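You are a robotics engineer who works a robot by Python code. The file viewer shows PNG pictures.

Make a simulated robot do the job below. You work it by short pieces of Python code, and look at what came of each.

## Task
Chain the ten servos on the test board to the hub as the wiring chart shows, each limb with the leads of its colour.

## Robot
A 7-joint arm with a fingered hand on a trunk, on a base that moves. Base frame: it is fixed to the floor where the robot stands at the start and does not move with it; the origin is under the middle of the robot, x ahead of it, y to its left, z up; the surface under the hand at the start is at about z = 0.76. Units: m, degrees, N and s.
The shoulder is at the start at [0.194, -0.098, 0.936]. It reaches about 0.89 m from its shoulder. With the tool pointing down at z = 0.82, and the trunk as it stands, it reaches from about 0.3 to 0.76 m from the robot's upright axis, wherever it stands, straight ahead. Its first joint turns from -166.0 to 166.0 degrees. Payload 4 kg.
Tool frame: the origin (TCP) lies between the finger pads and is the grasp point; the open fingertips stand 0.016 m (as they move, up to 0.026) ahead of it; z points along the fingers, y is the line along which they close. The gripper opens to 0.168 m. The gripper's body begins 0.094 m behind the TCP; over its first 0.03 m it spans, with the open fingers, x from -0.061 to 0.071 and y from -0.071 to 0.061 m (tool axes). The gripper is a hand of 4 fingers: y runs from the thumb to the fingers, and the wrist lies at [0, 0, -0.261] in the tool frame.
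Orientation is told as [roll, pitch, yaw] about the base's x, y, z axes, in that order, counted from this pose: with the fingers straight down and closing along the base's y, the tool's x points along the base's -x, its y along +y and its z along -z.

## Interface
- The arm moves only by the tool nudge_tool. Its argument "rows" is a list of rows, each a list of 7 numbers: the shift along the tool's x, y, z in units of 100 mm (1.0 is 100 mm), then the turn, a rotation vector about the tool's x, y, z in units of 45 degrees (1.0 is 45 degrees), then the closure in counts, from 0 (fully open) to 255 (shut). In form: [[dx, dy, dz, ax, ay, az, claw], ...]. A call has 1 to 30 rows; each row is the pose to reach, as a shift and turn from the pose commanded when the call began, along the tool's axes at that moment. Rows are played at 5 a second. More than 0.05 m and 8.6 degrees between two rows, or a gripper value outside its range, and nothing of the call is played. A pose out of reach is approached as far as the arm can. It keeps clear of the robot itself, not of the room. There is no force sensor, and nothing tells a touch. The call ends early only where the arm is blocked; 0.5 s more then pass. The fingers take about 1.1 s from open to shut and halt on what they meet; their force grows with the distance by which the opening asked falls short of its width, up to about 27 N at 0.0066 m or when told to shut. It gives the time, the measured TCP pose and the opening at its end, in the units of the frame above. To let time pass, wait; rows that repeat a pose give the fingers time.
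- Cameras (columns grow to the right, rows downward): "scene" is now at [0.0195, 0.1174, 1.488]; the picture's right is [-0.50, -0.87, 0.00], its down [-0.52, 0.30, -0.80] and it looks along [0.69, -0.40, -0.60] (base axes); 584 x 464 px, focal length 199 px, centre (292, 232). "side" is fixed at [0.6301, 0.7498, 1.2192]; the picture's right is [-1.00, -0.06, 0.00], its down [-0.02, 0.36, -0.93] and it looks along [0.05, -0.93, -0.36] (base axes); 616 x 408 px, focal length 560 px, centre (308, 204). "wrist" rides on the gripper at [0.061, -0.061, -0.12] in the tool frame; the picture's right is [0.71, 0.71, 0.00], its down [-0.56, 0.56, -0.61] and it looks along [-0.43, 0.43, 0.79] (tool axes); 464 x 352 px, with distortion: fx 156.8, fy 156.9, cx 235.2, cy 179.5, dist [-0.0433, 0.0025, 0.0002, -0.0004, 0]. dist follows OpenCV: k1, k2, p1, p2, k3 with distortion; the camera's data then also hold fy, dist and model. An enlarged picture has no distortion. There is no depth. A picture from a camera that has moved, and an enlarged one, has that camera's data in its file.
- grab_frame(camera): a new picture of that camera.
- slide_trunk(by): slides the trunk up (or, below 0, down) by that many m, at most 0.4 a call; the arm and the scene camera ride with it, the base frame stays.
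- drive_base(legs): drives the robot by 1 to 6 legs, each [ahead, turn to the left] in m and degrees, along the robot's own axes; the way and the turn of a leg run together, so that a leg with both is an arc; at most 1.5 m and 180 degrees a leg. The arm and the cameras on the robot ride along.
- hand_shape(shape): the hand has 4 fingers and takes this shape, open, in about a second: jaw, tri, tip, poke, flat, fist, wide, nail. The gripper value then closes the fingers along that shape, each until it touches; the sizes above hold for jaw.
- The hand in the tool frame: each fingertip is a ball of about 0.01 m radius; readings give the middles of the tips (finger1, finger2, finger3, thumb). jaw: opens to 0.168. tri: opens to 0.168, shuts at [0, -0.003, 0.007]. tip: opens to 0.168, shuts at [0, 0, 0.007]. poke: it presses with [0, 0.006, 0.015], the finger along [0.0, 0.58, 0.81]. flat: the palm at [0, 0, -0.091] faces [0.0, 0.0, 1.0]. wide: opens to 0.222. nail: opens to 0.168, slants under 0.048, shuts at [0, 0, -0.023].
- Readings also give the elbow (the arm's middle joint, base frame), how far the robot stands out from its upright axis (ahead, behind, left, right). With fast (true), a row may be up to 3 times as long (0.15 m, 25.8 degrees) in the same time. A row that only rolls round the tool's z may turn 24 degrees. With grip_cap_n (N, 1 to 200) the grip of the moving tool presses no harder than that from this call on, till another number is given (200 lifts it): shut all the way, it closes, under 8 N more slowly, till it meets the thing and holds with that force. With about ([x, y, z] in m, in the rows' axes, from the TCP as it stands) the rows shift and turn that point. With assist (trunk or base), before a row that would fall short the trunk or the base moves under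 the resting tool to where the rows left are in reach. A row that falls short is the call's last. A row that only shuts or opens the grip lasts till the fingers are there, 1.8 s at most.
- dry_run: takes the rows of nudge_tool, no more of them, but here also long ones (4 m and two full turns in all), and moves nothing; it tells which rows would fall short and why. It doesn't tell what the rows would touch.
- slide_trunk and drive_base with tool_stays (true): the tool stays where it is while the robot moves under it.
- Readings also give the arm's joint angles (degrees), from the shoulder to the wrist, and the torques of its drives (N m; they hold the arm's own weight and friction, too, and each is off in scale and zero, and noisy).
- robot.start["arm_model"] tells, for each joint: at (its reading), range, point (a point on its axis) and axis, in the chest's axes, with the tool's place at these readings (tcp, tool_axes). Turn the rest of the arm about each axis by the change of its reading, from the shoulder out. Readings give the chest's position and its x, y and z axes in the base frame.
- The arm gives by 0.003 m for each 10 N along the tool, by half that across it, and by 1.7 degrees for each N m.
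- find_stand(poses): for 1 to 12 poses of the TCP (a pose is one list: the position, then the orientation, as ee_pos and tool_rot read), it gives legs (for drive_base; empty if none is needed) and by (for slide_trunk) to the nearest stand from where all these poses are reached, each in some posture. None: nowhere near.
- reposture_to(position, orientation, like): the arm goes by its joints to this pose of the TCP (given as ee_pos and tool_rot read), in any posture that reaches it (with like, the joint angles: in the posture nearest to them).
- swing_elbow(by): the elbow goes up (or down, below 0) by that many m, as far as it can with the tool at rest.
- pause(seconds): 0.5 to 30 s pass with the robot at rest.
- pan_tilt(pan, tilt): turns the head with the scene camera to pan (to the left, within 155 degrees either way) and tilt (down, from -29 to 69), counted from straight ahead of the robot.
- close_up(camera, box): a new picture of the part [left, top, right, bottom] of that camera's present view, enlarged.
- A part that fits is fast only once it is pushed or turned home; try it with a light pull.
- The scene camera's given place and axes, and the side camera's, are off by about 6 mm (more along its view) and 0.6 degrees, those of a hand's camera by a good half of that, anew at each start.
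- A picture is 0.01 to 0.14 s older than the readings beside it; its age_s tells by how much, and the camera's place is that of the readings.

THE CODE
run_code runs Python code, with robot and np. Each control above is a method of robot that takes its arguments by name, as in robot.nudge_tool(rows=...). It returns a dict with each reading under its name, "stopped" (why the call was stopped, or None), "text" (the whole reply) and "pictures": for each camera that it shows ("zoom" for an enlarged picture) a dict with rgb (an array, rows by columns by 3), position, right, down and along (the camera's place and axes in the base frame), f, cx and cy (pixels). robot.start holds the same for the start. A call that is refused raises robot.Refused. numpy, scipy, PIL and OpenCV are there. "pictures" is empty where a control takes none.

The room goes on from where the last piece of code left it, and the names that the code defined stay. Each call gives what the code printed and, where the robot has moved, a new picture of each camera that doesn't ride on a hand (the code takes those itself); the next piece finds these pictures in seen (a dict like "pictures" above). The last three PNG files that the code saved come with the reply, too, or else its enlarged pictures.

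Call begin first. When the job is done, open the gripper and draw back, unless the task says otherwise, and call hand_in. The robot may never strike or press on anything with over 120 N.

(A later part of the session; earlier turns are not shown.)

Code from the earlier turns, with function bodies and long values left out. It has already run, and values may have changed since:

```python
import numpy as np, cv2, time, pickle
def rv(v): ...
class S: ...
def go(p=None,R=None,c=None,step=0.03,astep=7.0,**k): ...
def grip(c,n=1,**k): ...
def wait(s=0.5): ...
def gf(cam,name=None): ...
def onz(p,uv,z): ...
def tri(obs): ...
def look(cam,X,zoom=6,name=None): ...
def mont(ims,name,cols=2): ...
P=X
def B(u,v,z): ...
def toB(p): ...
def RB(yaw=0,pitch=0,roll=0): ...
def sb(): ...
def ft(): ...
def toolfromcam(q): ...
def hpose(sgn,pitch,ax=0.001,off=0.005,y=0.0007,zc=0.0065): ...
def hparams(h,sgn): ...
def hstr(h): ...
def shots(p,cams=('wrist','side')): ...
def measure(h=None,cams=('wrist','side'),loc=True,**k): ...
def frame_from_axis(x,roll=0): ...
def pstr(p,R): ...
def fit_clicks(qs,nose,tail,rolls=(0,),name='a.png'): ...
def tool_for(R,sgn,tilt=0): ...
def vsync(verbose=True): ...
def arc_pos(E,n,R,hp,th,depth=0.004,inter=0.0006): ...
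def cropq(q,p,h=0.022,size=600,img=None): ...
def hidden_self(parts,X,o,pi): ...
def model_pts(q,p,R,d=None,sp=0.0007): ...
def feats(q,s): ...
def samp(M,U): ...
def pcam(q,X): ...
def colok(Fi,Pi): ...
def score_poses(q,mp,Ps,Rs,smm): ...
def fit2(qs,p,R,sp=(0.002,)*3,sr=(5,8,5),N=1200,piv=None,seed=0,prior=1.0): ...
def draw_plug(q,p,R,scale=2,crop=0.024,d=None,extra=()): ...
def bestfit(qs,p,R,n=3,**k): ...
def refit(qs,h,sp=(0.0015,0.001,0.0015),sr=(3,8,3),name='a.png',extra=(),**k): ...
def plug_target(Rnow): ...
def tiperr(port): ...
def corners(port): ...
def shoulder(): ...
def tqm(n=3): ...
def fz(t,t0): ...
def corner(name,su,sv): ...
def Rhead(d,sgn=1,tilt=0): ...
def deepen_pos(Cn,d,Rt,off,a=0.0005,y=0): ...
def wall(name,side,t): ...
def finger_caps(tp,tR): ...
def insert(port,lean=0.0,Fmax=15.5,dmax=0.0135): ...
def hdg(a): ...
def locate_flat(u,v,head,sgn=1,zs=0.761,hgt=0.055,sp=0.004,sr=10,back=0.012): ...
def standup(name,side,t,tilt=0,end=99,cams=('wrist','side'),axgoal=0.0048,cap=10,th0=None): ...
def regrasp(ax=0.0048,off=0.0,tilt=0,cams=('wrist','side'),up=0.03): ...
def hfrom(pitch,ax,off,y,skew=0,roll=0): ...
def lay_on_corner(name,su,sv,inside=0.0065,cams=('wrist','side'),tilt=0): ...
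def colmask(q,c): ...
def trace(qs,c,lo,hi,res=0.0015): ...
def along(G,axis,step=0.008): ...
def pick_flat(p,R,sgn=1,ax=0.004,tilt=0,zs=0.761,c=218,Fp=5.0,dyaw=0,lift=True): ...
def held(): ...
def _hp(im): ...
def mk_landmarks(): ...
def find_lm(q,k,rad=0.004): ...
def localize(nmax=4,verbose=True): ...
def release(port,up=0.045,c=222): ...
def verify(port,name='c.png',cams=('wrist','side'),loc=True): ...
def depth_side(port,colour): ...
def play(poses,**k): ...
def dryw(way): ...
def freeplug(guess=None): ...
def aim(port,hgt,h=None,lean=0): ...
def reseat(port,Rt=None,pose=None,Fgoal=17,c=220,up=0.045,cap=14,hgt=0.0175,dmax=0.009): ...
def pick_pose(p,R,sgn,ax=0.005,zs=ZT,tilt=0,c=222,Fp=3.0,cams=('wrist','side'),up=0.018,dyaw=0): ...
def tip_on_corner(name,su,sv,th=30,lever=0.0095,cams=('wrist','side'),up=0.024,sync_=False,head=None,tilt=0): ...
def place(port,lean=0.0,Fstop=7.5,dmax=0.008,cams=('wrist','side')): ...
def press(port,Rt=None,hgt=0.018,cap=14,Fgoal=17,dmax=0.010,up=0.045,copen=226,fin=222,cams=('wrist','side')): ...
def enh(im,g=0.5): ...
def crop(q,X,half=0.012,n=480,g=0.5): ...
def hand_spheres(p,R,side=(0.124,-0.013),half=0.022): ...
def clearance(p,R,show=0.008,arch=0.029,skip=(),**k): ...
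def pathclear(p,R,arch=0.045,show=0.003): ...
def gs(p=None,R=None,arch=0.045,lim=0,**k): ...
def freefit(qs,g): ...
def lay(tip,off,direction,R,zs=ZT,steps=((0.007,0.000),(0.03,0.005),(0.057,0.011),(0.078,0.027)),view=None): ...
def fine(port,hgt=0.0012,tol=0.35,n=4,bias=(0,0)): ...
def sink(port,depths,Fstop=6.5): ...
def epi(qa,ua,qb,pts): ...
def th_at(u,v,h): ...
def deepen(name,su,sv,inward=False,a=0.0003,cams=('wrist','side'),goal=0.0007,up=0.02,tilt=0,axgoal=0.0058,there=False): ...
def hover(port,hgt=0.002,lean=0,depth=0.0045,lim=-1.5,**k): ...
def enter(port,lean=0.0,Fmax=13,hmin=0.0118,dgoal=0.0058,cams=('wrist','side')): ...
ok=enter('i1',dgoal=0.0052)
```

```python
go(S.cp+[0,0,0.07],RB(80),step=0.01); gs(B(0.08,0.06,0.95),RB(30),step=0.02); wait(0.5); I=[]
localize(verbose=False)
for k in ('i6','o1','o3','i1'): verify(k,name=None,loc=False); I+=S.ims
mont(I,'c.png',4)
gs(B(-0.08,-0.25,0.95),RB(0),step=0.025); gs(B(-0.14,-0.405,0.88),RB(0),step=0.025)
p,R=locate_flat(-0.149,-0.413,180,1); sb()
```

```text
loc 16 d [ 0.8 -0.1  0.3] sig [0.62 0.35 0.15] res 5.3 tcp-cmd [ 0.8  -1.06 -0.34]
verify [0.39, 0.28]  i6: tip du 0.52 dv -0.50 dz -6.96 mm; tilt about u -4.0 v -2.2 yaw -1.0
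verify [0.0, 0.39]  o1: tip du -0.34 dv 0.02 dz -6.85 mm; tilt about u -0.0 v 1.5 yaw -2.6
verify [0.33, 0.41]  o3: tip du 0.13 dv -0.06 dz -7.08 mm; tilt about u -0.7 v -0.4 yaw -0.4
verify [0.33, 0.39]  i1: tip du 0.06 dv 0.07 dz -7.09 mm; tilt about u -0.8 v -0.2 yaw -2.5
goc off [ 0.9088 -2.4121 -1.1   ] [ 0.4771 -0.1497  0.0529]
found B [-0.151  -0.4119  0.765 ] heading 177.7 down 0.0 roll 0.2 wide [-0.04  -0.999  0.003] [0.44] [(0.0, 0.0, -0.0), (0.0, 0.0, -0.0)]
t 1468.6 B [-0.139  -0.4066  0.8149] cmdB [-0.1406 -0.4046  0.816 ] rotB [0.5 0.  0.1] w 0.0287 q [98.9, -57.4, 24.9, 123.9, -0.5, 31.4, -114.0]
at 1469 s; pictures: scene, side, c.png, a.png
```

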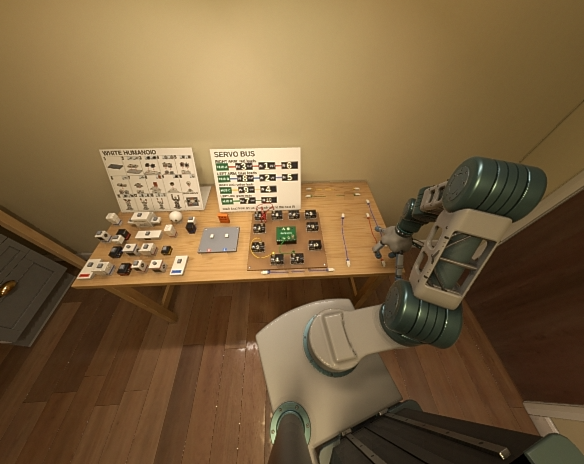

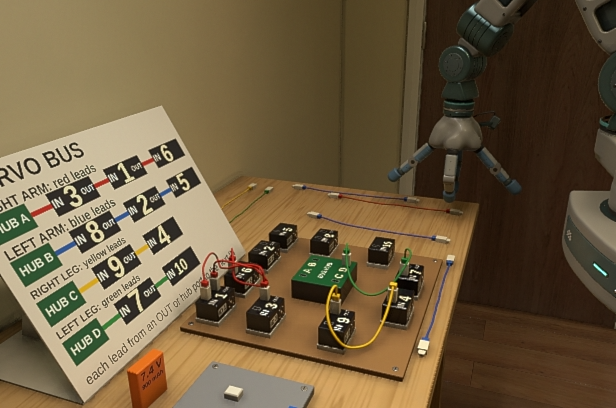

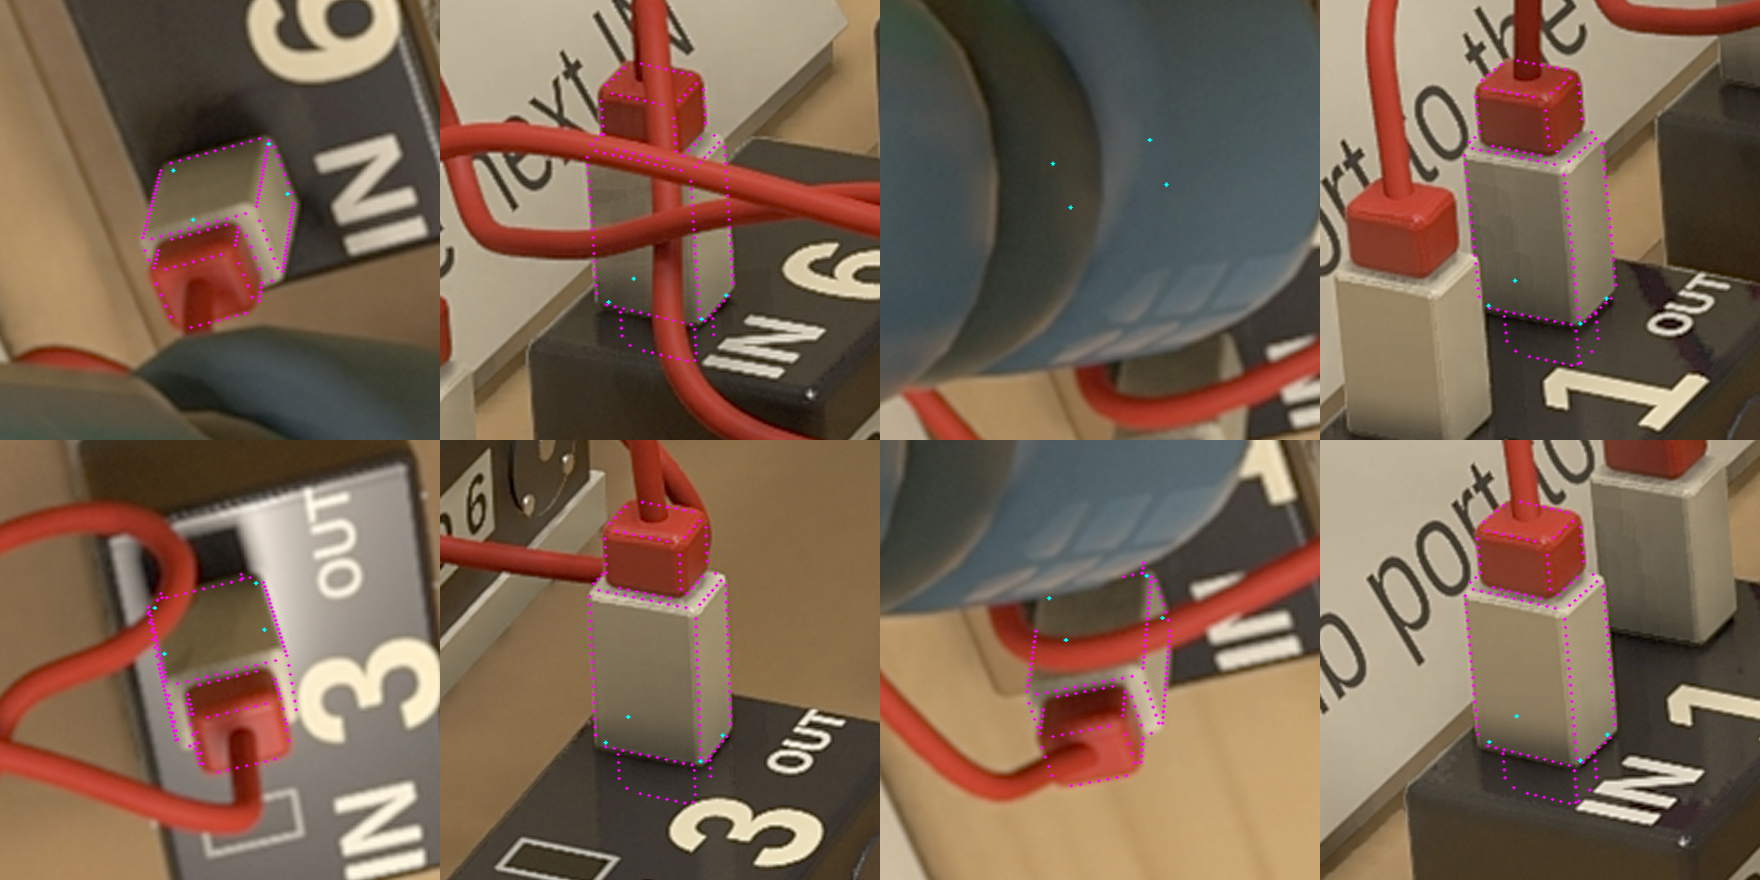

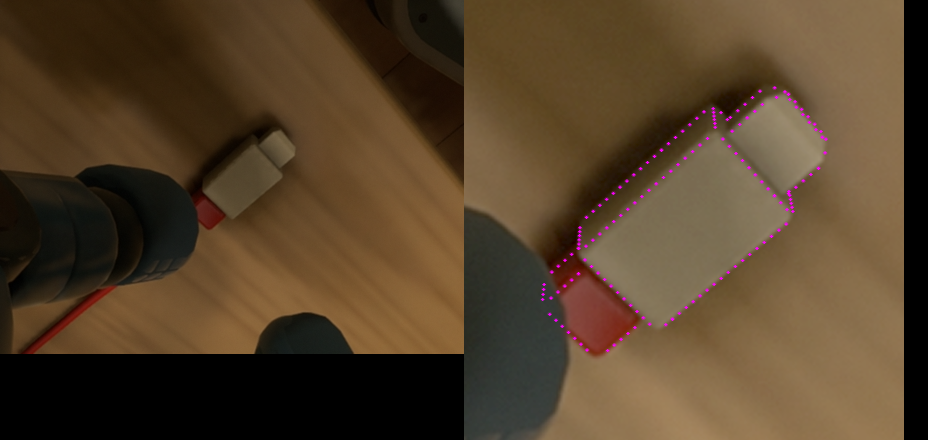

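```python
print(toB(S.r['elbow']))
ok=pick_flat(p,R,1,ax=0.0045,c=222); print(ok); assert ok
go(B(-0.148,-0.41,0.835),step=0.006); gs(B(-0.145,-0.35,0.84),RB(-25),step=0.007,astep=4); gs(B(-0.115,-0.25,0.845),RB(-45),step=0.007,astep=4); wait(0.5); held()
gs(B(-0.10,-0.125,0.845),RB(-45),step=0.007,astep=4); gs(B(-0.0786,-0.0983,0.84),step=0.007); wait(0.5); held(); print(ft())
deepen('10',-1,1); sb()
```

```text
[-0.3005 -0.3332  1.3029]
{}
seen B [-0.1517 -0.4119  0.765 ] heading 177.3 down 0.4 roll 0.4 wide [-0.046 -0.999  0.007] [0.43] [(0.0, 0.1, -0.1)]
down -0.001 6.2 w=20.5 f2=[ 0.4 19.7  6.9] th=[ -0.2 -20.1   7.3] side=[123.5 -12.6] z=0.7785 tq=[-13.99, -2.62]
w=8.6 f2=[ 0.  13.4  6.8] th=[ -0.9 -13.4   6.8] side=[116.7  -7. ] z=0.7773 tq=[-14.57, -2.26]
w=8.3 f2=[ 0.  13.4  6.8] th=[ -0.9 -13.4   6.8] side=[111.6  -4.1] z=0.7949 tq=[-16.03, -3.36]
{'pitch': 0.4, 'ax': 0.0054, 'off': 0.0064, 'y': 0.0002} skew 0.2 roll 1.8 [0.41] [(0.0, 0.1, -0.0)]
True
Traceback (most recent call last):
  File "code174", line 3, in <module>
    go(B(-0.148,-0.41,0.835),step=0.006); gs(B(-0.145,-0.35,0.84),RB(-25),step=0.007,astep=4); gs(B(-0.115,-0.25,0.845),RB(-45),step=0.007,astep=4); wait(0.5); held()
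                                                                                                                                                                ~~~~^^
  File "code95", line 4, in held
    if f[1,1]-f[3,1]<0.0168: raise RuntimeError('plug lost '+ft())
                             ^^^^^^^^^^^^^^^^^^^^^^^^^^^^^^^^^^^^^
RuntimeError: plug lost w=0.0 f2=[0.6 7.4 8.4] th=[ 0.3 -6.8  6.4] side=[120.1  -8.9] z=0.8453 tq=[-12.25, -3.55]
at 1485 s; pictures: scene, side, a.png
```

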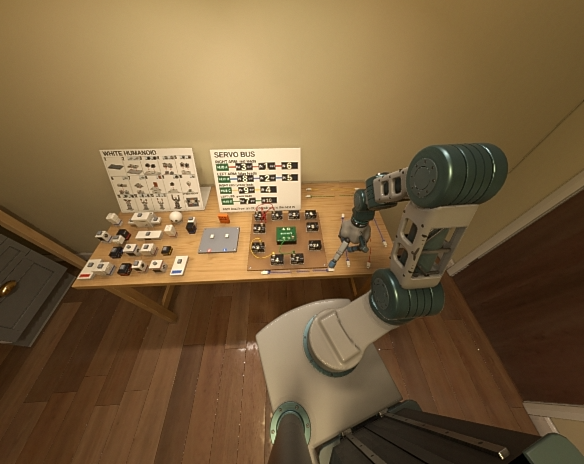

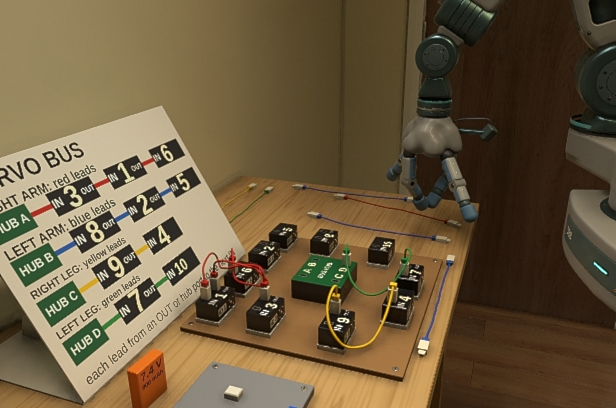

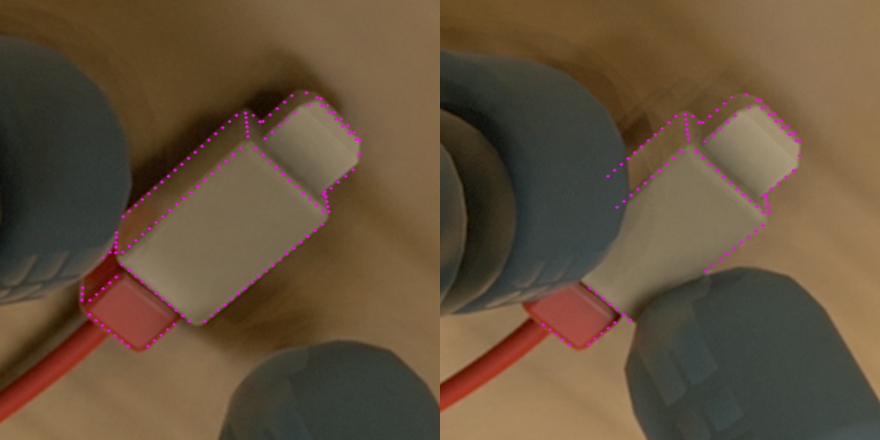

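```python
grip(222); a=look('side',B(-0.12,-0.34,0.77),5); b=look('wrist',B(-0.14,-0.34,0.765),3); mont([a,b],'a.png'); S.fq=[a,b]
```

```text
at 1488 s; pictures: scene, side, a.png
```

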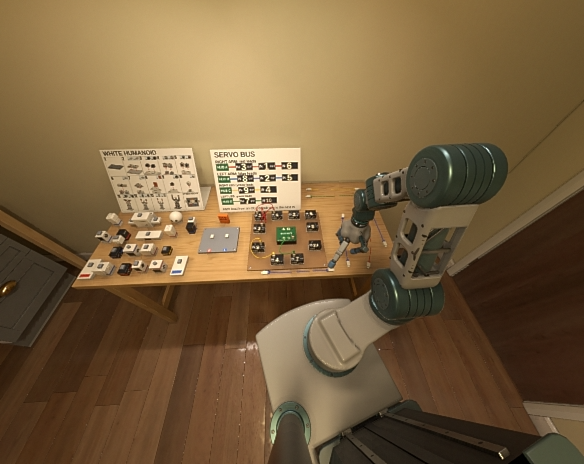

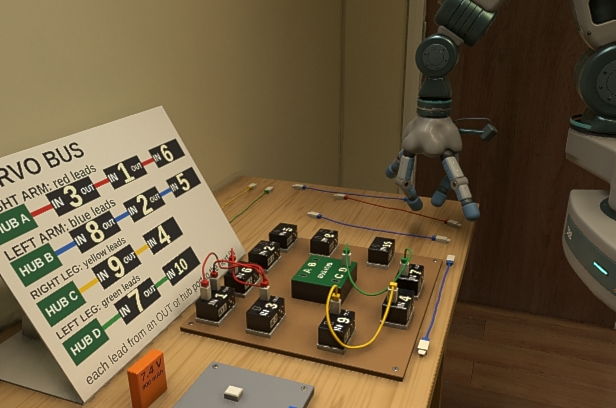

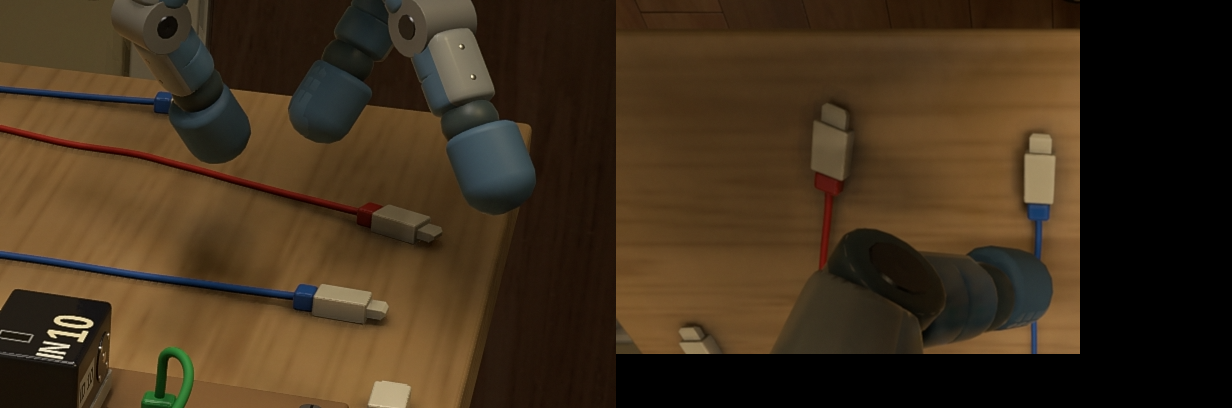

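```python
c=toB(onz(b,(216,148),0.769)); print(c)
p,R=locate_flat(c[0],c[1],168,1)
ok=pick_flat(p,R,1,ax=0.0035,c=222,Fp=7); print(ok); assert ok
for (u,v,z,y) in ((-0.15,-0.32,0.797,-18),(-0.145,-0.28,0.80,-28),(-0.125,-0.24,0.805,-38)):
    gs(B(u,v,z),RB(y),step=0.004,astep=2); wait(0.5); held(); print(ft())
S.p,S.R=toolfromcam(gf('wrist')); measure(loc=False,cams=('wrist',),n=2)
```

```text
[-0.1568 -0.3449  0.769 ]
found B [-0.155  -0.3465  0.765 ] heading 156.7 down -0.1 roll 0.1 wide [-0.395 -0.919  0.001] [0.39] [(0.0, 0.0, -0.0), (0.0, 0.0, -0.0)]
{}
seen B [-0.1555 -0.3468  0.765 ] heading 157.4 down -0.3 roll 0.3 wide [-0.385 -0.923  0.006] [0.44] [(0.0, 0.0, -0.4)]
down -0.0034 5.6 w=21.8 f2=[ 0.3 20.2  5.6] th=[ -0.2 -20.1   7.2] side=[124.  -13.2] z=0.7770 tq=[-12.08, -2.27]
w=9.4 f2=[ 0.5 13.8  6.7] th=[ -0.3 -13.6   7.4] side=[115.9  -6.1] z=0.7782 tq=[-11.78, -1.79]
w=9.3 f2=[ 0.5 13.8  6.7] th=[ -0.9 -13.4   6.8] side=[110.8  -3. ] z=0.7930 tq=[-13.85, -2.8]
{'pitch': 0.1, 'ax': 0.0041, 'off': 0.0063, 'y': 0.0002} skew 1.0 roll 1.7 [0.42] [(0.4, 0.6, -0.0)]
True
w=9.3 f2=[ 0.5 13.8  6.7] th=[ -0.9 -13.4   6.8] side=[110.8  -3. ] z=0.7979 tq=[-13.52, -2.89]
w=9.3 f2=[ 0.5 13.8  6.7] th=[ -0.9 -13.4   6.8] side=[110.8  -3. ] z=0.7999 tq=[-12.76, -2.85]
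w=9.3 f2=[ 0.5 13.8  6.7] th=[ -0.9 -13.4   6.8] side=[110.8  -3. ] z=0.8069 tq=[-13.03, -2.92]
{'pitch': -0.5, 'ax': 0.004, 'off': 0.0065, 'y': 0.0002} skew 0.8 roll 1.0 [0.44] [(0.0, 0.0, -0.8)]
at 1512 s; pictures: scene, side, a.png
```

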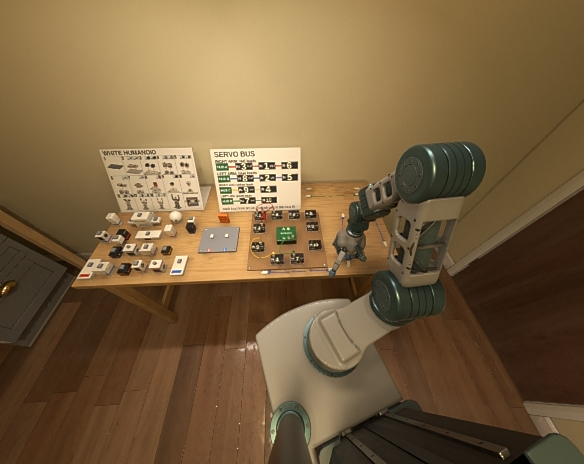

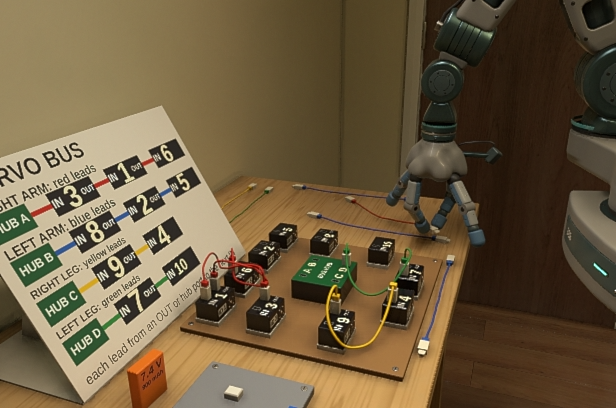

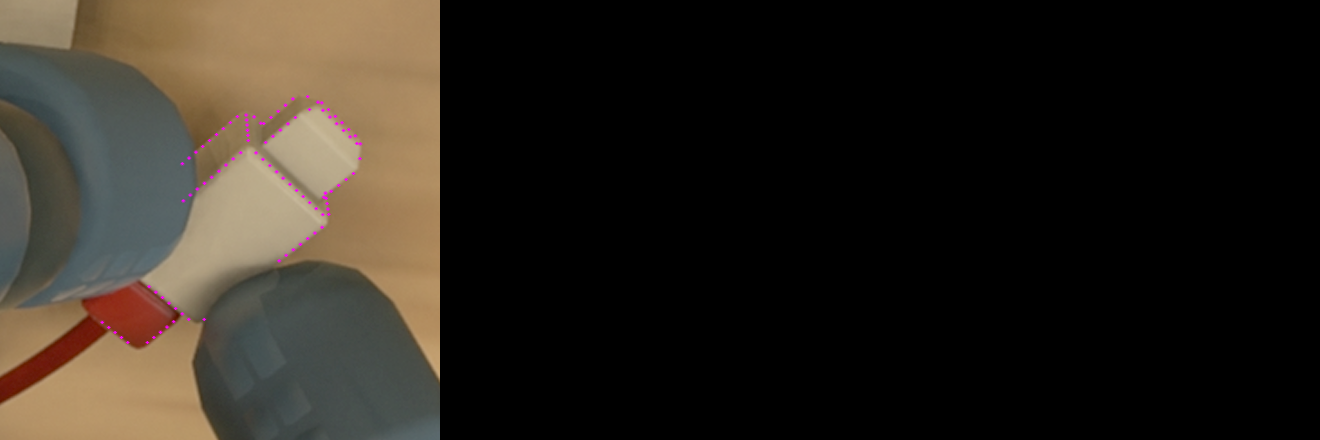

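```python
gs(B(-0.12,-0.215,0.836),RB(-45),step=0.004,astep=2); wait(0.5); held()
gs(B(-0.10,-0.125,0.838),RB(-45),step=0.004); gs(B(-0.0786,-0.0983,0.836),step=0.004); wait(0.5); held(); print(ft())
deepen('10',-1,1); I=S.ims; h=tip_on_corner('10',-1,1,th=30); mont(I+S.ims,'a.png',4); sb()
```

```text
w=9.3 f2=[ 0.4 14.9  6.9] th=[ -0.9 -13.4   6.8] side=[110.8  -3. ] z=0.8390 tq=[-14.66, -3.76]
{'pinch+1/s10': 0.8, 'pinch-1/s10': 0.8}
loc 10 d [ 0.3 -1.3  0.6] sig [0.1  0.17 0.16] res 8.3 tcp-cmd [ 0.29 -0.34  2.43]
{'pitch': -0.8, 'ax': 0.004, 'off': 0.0069, 'y': 0.0005} skew 1.0 roll 1.9 [0.45, 0.34] [(0.0, 0.1, -0.0)]
{'pitch': 3.9, 'ax': 0.0047, 'off': 0.0001, 'y': 0.0005} skew 0.5 roll 1.1 [0.49, 0.4] [(0.0, 0.1, -0.8)]
{'pitch': 2.3, 'ax': 0.0048, 'off': 0.0001, 'y': 0.0005} skew 0.5 roll 0.1 [0.47, 0.37] [(0.0, 0.1, -0.9)]
w=8.8 f2=[-0.3 13.1  6. ] th=[  0.2 -12.2   5.9] side=[110.8  -3. ] z=0.8376 tq=[-14.4, -3.69]
{}
{'pitch': 17.4, 'ax': 0.0047, 'off': -0.0005, 'y': 0.0004} skew 0.3 roll -0.2 [0.48, 0.47] [(0.0, 0.2, -0.7), (0.0, 0.1, -0.7)]
t 1538.5 B [-0.0855 -0.0914  0.8325] cmdB [-0.0855 -0.0914  0.8325] rotB [  0.2   0.3 -44.8] w 0.0088 q [66.8, -78.2, 19.3, 128.8, -0.3, 31.7, -16.3]
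at 1539 s; pictures: scene, side, a.png
```

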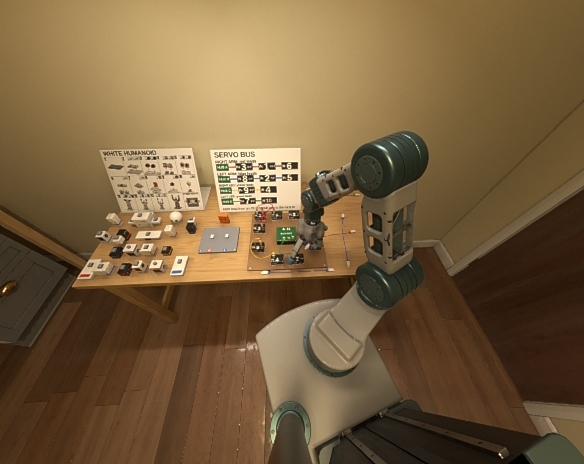

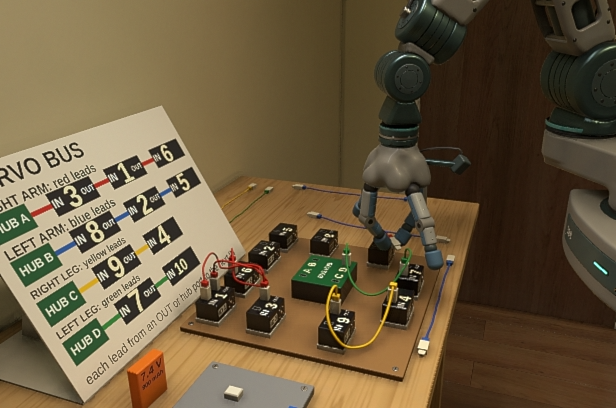

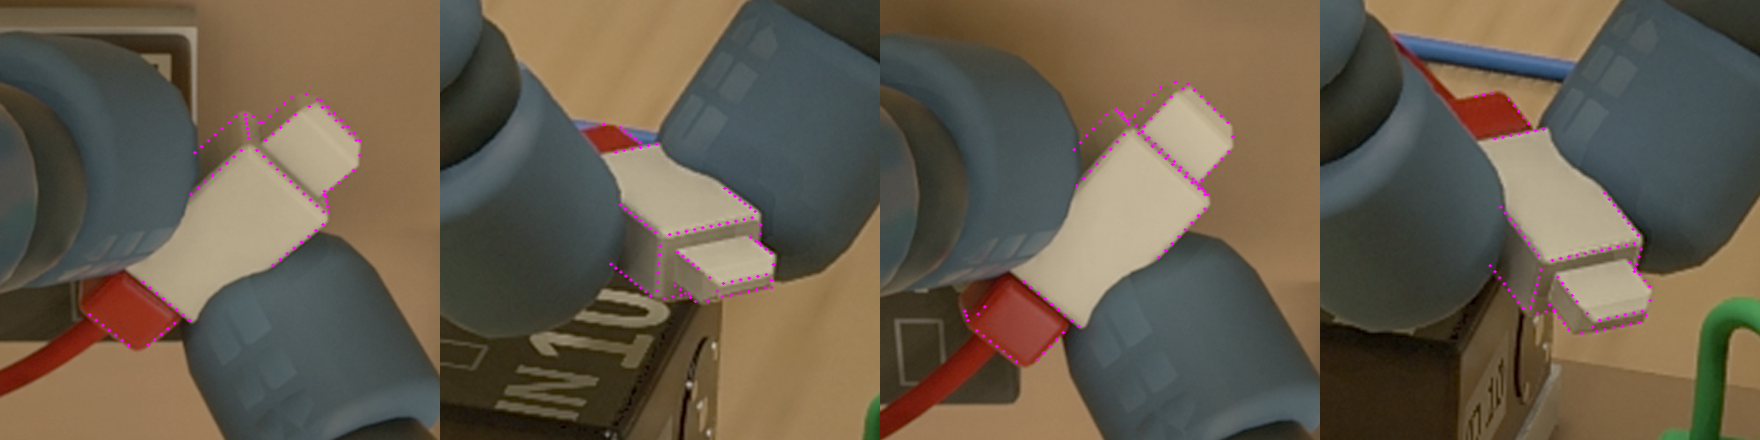

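```python
gs(B(-0.085,-0.105,0.842),step=0.005); gs(B(-0.075,-0.185,0.842),step=0.007); gs(B(-0.062,-0.185,0.842),RB(-90),step=0.007,astep=4)
standup('10','R',-0.062,0,end=99); I=S.ims
gs(B(-0.058,-0.18,0.90),step=0.012); go(B(-0.03,-0.27,1.02),step=0.015); go(B(-0.01,-0.28,1.09),step=0.012); wait(0.5); held()
go(B(0.02,-0.12,1.09),step=0.012); go(B(0.02,0.02,1.09),step=0.008); go(B(0.015,0.02,1.06),step=0.005); wait(3); sb(); S.corr=None
g=freeplug(); mont(S.fq+I,'a.png',3)
```

```text
{}
loc 5 d [-1.4  0.4  2.2] sig [0.14 0.21 0.33] res 11.9 tcp-cmd [-1.64 -0.3   1.07]
{'pitch': 15.8, 'ax': 0.0045, 'off': 0.0019, 'y': 0.0016} skew -0.6 roll -2.0 [0.4, 0.36] [(0.0, 0.1, -0.0)]
{'pitch': 45.4, 'ax': 0.0031, 'off': 0.001, 'y': -0.0001} skew -0.1 roll -0.6 [0.39, 0.38] [(0.0, 0.1, -0.8)]
{'pitch': 89.2, 'ax': 0.0021, 'off': 0.0022, 'y': -0.0002} skew -1.6 roll -0.9 [0.49, 0.37] [(0.0, 0.1, -0.0), (0.0, 0.1, -0.0), (0.0, 0.2, -0.0)]
w=7.5 f2=[-0.4 11.2  5.4] th=[-0.2 -9.8  5.1] side=[96.6  4.6] z=0.8349 tq=[-14.01, -3.58]
t 1578.9 B [0.0156 0.0206 1.0616] cmdB [0.015 0.02  1.06 ] rotB [  0.5   0.1 -89.8] w 0.0078 q [43.6, -58.9, 12.7, 85.8, 0.7, 80.9, 31.8]
at 1579 s; pictures: scene, side, a.png
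```

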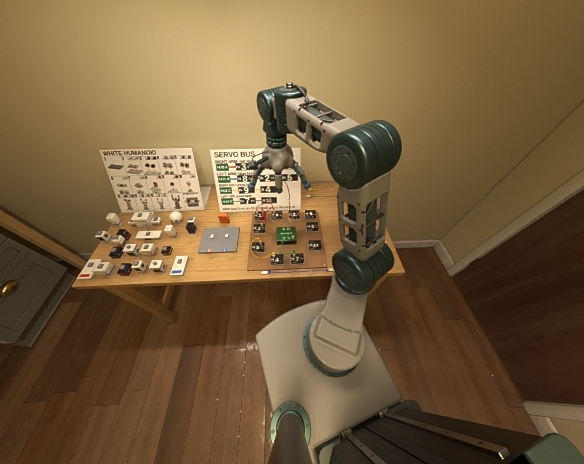

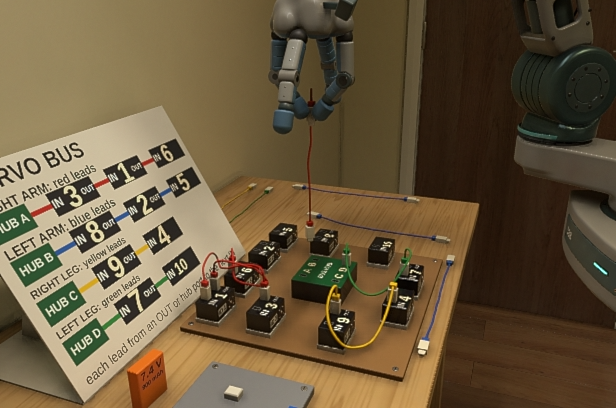

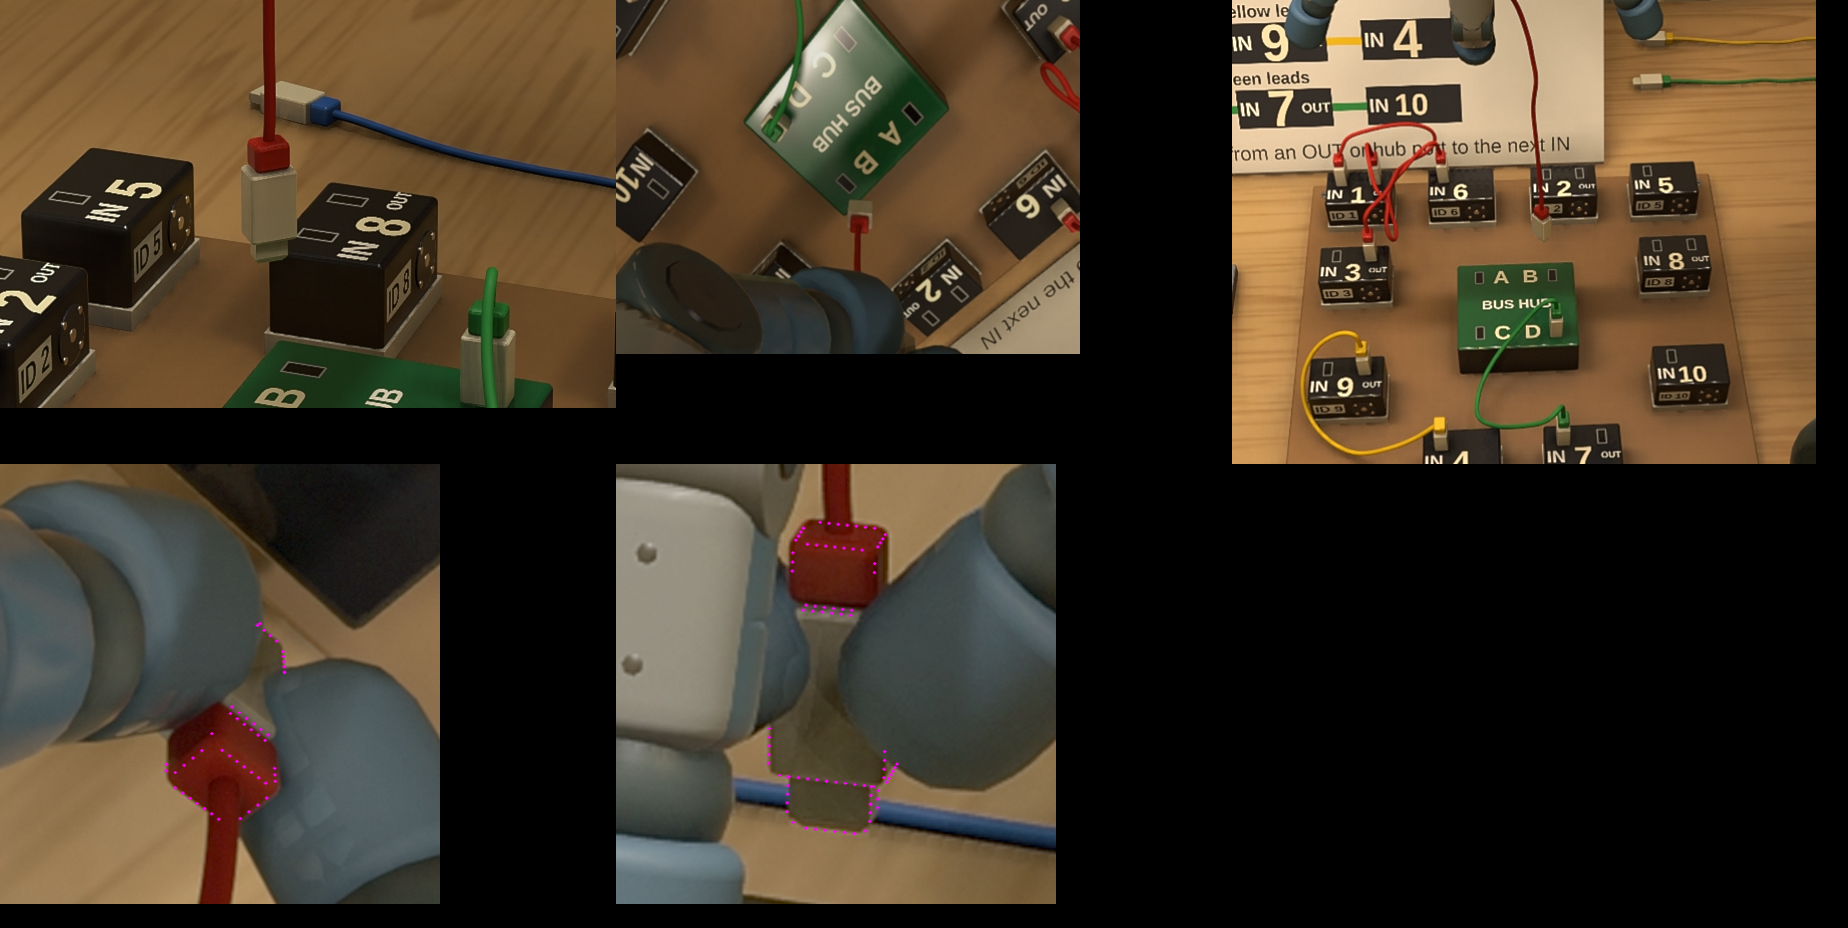

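```python
a,b,c=S.fq
X,e=tri([(a,(268,205)),(b,(244,213))]); print(toB(X),e)
for q in S.fq: q['caps']=finger_caps(S.p,S.R)
S.p,S.R=toolfromcam(b); p,R=freefit([a,b],X); off=toB(p+R[:,0]*0.017)-toB(S.cp); off=rv([0,0,-25])@off; print(off)
lay((0.012,-0.024),off+[0,0,0.0015],90,RB(-115))
```

```text
[ 0.0325 -0.0189  0.8549] [1.7013725907832103e-05, 1.7013725907912384e-05]
free tip [ 0.0322 -0.0188  0.8391] from tcp [ 0.0171 -0.0395 -0.2225] wide axis 41 [0.44, 0.43]
[-0.0008 -0.0424 -0.2209]
t 1592.1 B [0.0133 0.0966 0.9971] cmdB [0.0128 0.0964 0.9956] rotB [   0.1    0.1 -114.6] w 0.0078 q [37.3, -60.2, 21.4, 86.8, 0.2, 71.9, 64.7]
at 1592 s; pictures: scene, side, a.png
```

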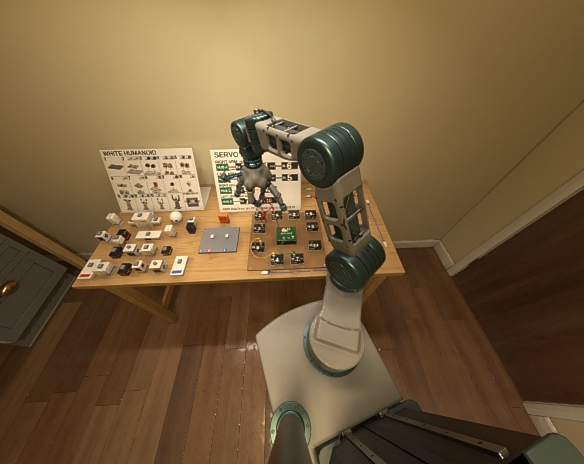

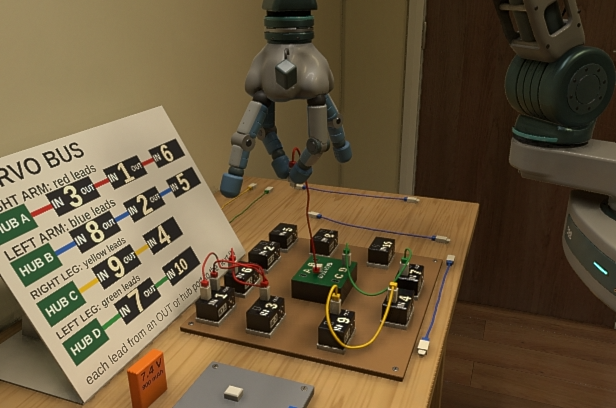

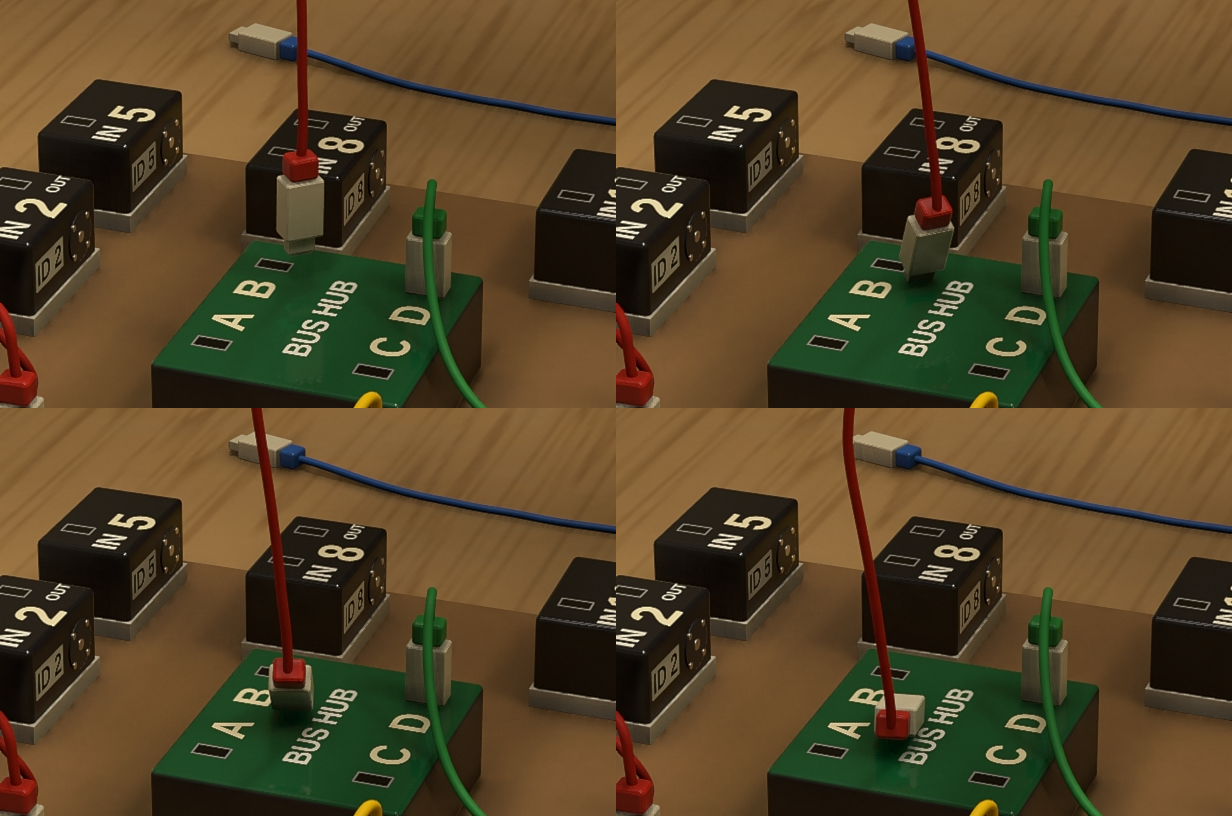

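```python
go(B(0.015,0.14,0.955),RB(-120),step=0.005,astep=3); go(B(0.02,0.16,0.91),RB(-125),step=0.005,astep=3); wait(0.5); a=look('side',B(0.02,0.08,0.84),4)
gs(B(0.022,0.16,0.865),RB(-120),step=0.005); wait(0.5); b=look('side',B(0.02,0.08,0.84),4)
gs(B(0.03,0.148,0.842),RB(-100),step=0.004,astep=3); wait(0.5); c=look('side',B(0.02,0.08,0.84),4); vsync()
measure(loc=False,n=3); mont([a,b,c,look('wrist',B(0.03,0.09,0.81),2)]+S.ims,'a.png',3); sb()
```

```text
loc 7 d [0.1 0.  0.6] sig [0.18 0.2  0.16] res 13.2 tcp-cmd [-0.59  0.72  1.2 ]
{'pitch': 86.1, 'ax': 0.002, 'off': 0.0016, 'y': -0.0007} skew -1.8 roll -0.3 [0.47, 0.41] [(0.0, 0.1, -0.8), (0.0, 0.1, -0.9)]
t 1603.4 B [0.0294 0.1487 0.8432] cmdB [0.0294 0.1487 0.8432] rotB [  0.    0.  -99.9] w 0.0078 q [33.7, -59.5, 41.7, 86.3, -0.1, 52.0, 53.1]
at 1603 s; pictures: scene, side, a.png
```

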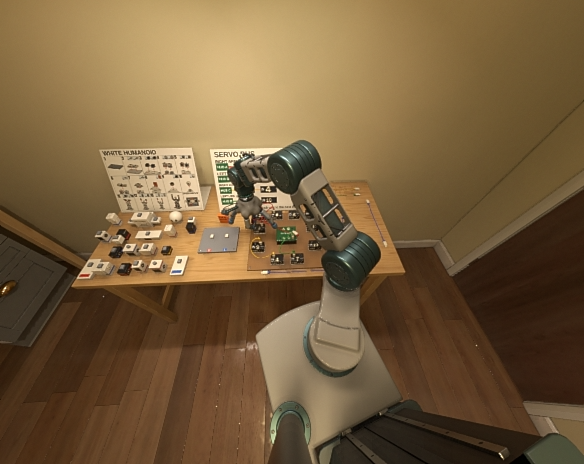

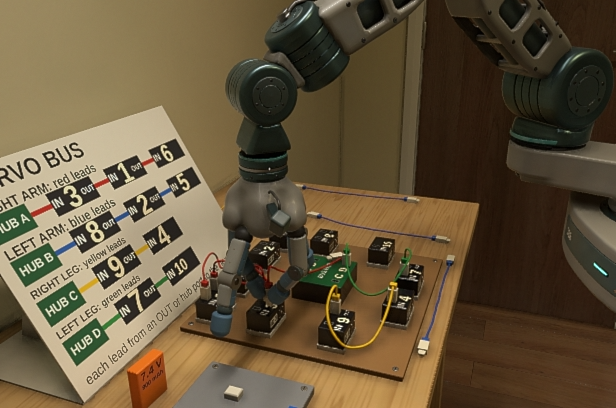

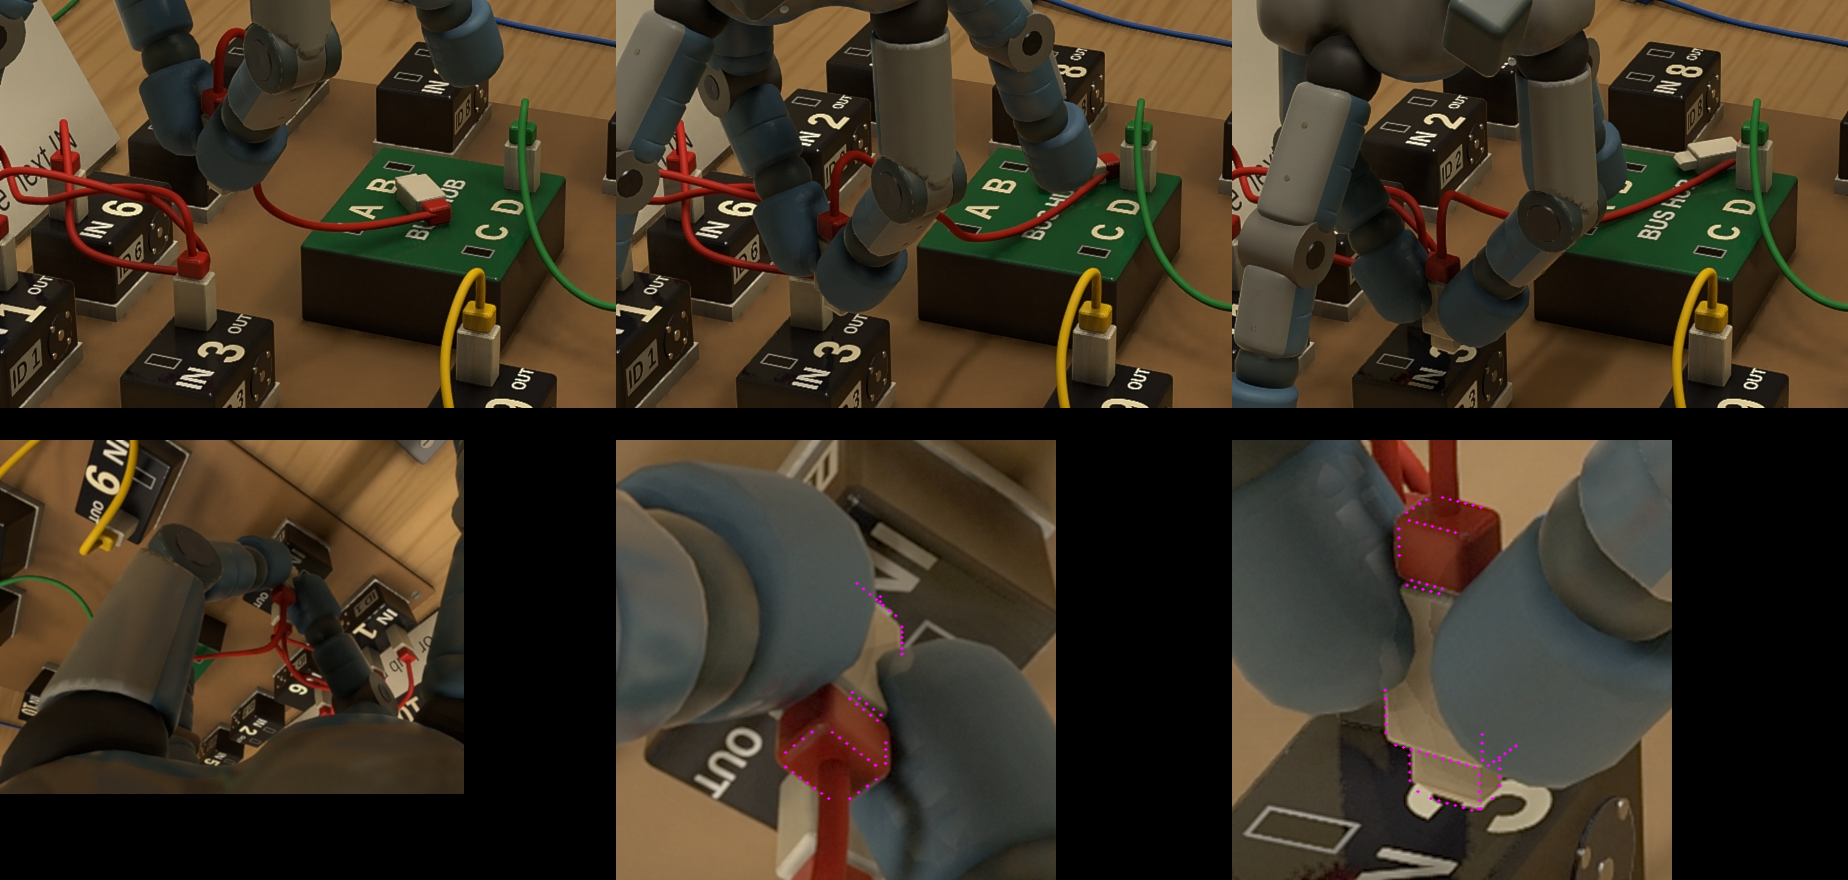

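```python
a=look('side',B(0.0,-0.03,0.81),6); b=look('scene',B(0.0,-0.0,0.81),6)
gs(B(0.052,0.155,0.85),RB(-82),step=0.003,astep=2); wait(0.5); c=look('side',B(0.0,-0.0,0.81),6); d=look('scene',B(0.0,-0.0,0.81),6)
mont([a,b,c,d,look('wrist',B(0.03,0.03,0.81),2)],'a.png',3)
```

```text
at 1606 s; pictures: scene, side, a.png
```

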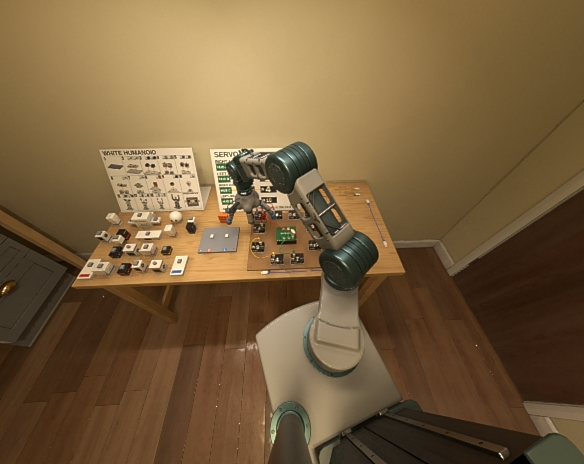

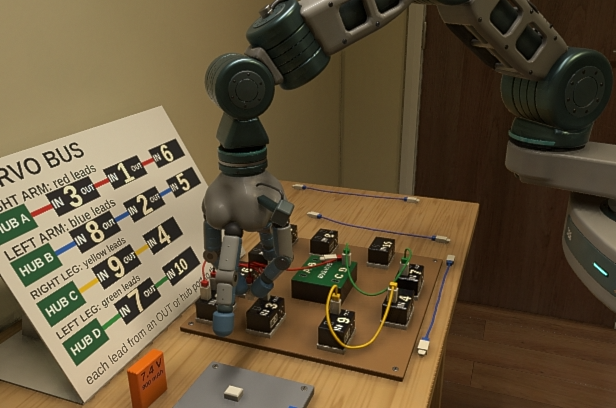

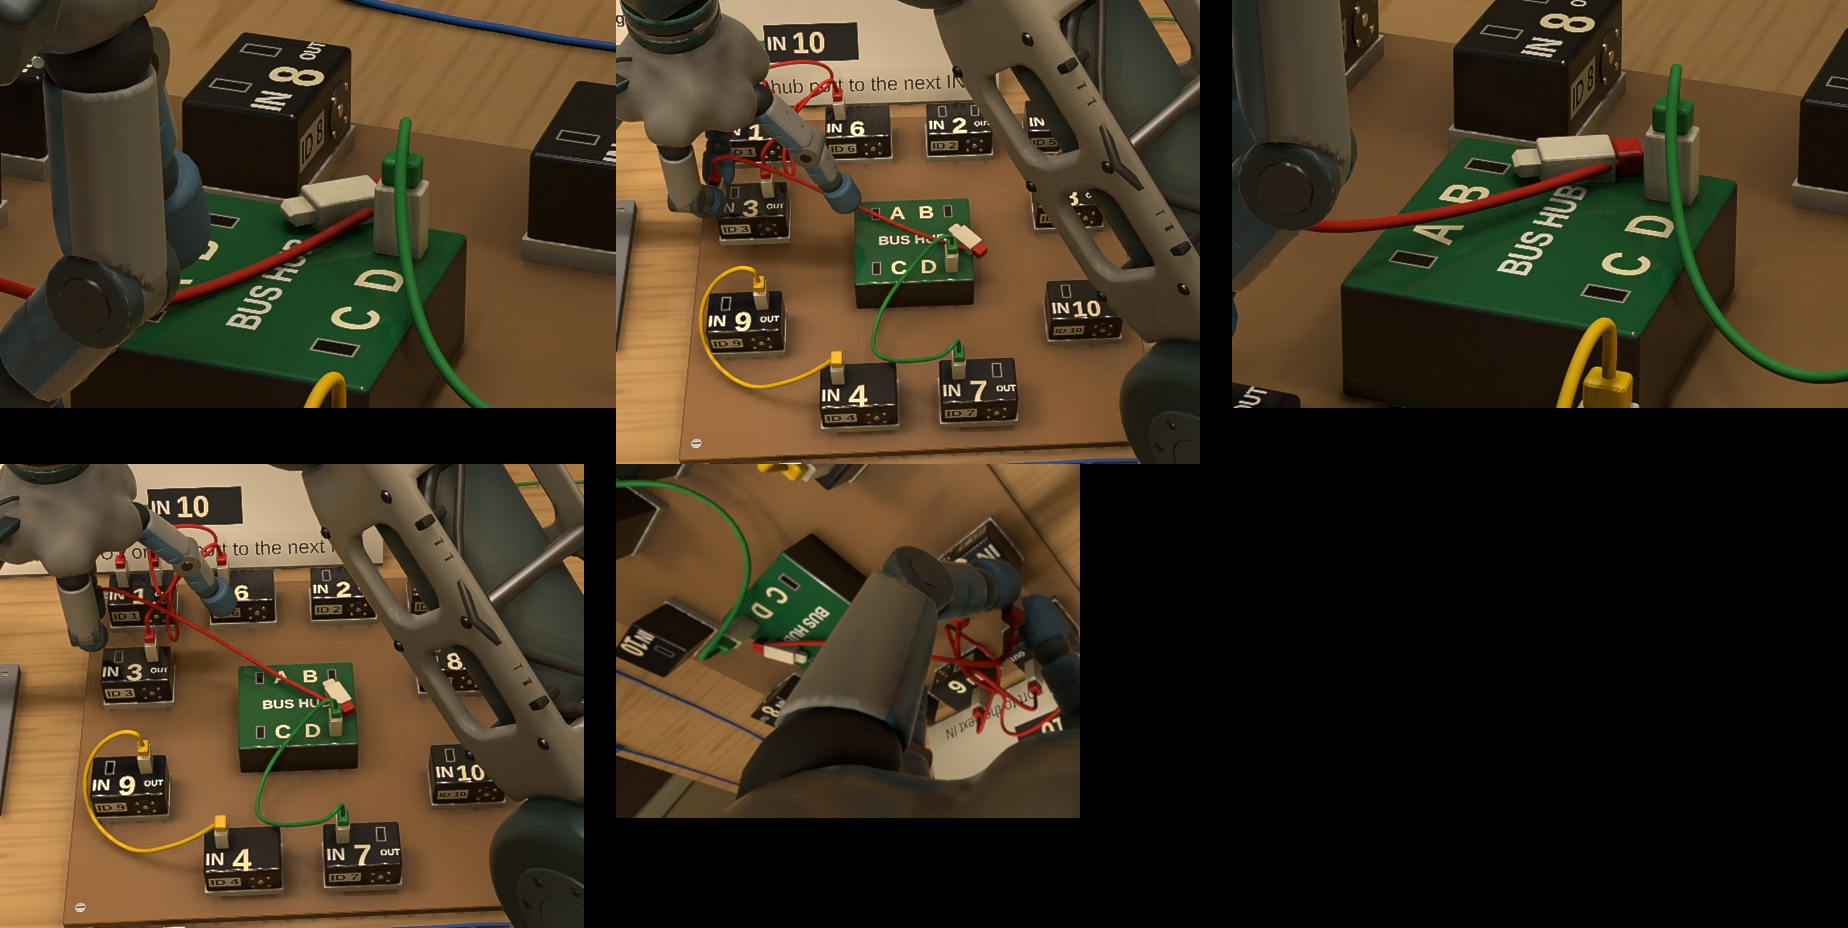

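```python
gs(B(0.04,0.14,0.90),step=0.005); go(B(0.02,0.08,0.98),RB(-90),step=0.006); go(B(0.0,0.02,1.05),step=0.006); go(B(0.0,0.02,1.10),step=0.006); wait(0.5); held(); a=look('side',B(0.0,0.0,0.9),2.5)
go(B(0.0,0.05,1.10),RB(0),step=0.01,astep=5); go(B(-0.02,0.20,1.10),RB(65),step=0.008,astep=4); go(B(-0.03,0.22,1.02),step=0.006); wait(3); sb(); S.corr=None
g=freeplug(S.p+S.R@[-0.039,0.017,0.205]); mont(S.fq+[a],'a.png',3)
```

```text
t 1633.5 B [-0.0324  0.2193  1.0223] cmdB [-0.03  0.22  1.02] rotB [ 0.2  0.1 65.3] w 0.0093 q [27.8, -55.3, 43.2, 46.9, -70.1, 89.9, -40.1]
at 1634 s; pictures: scene, side, a.png
```

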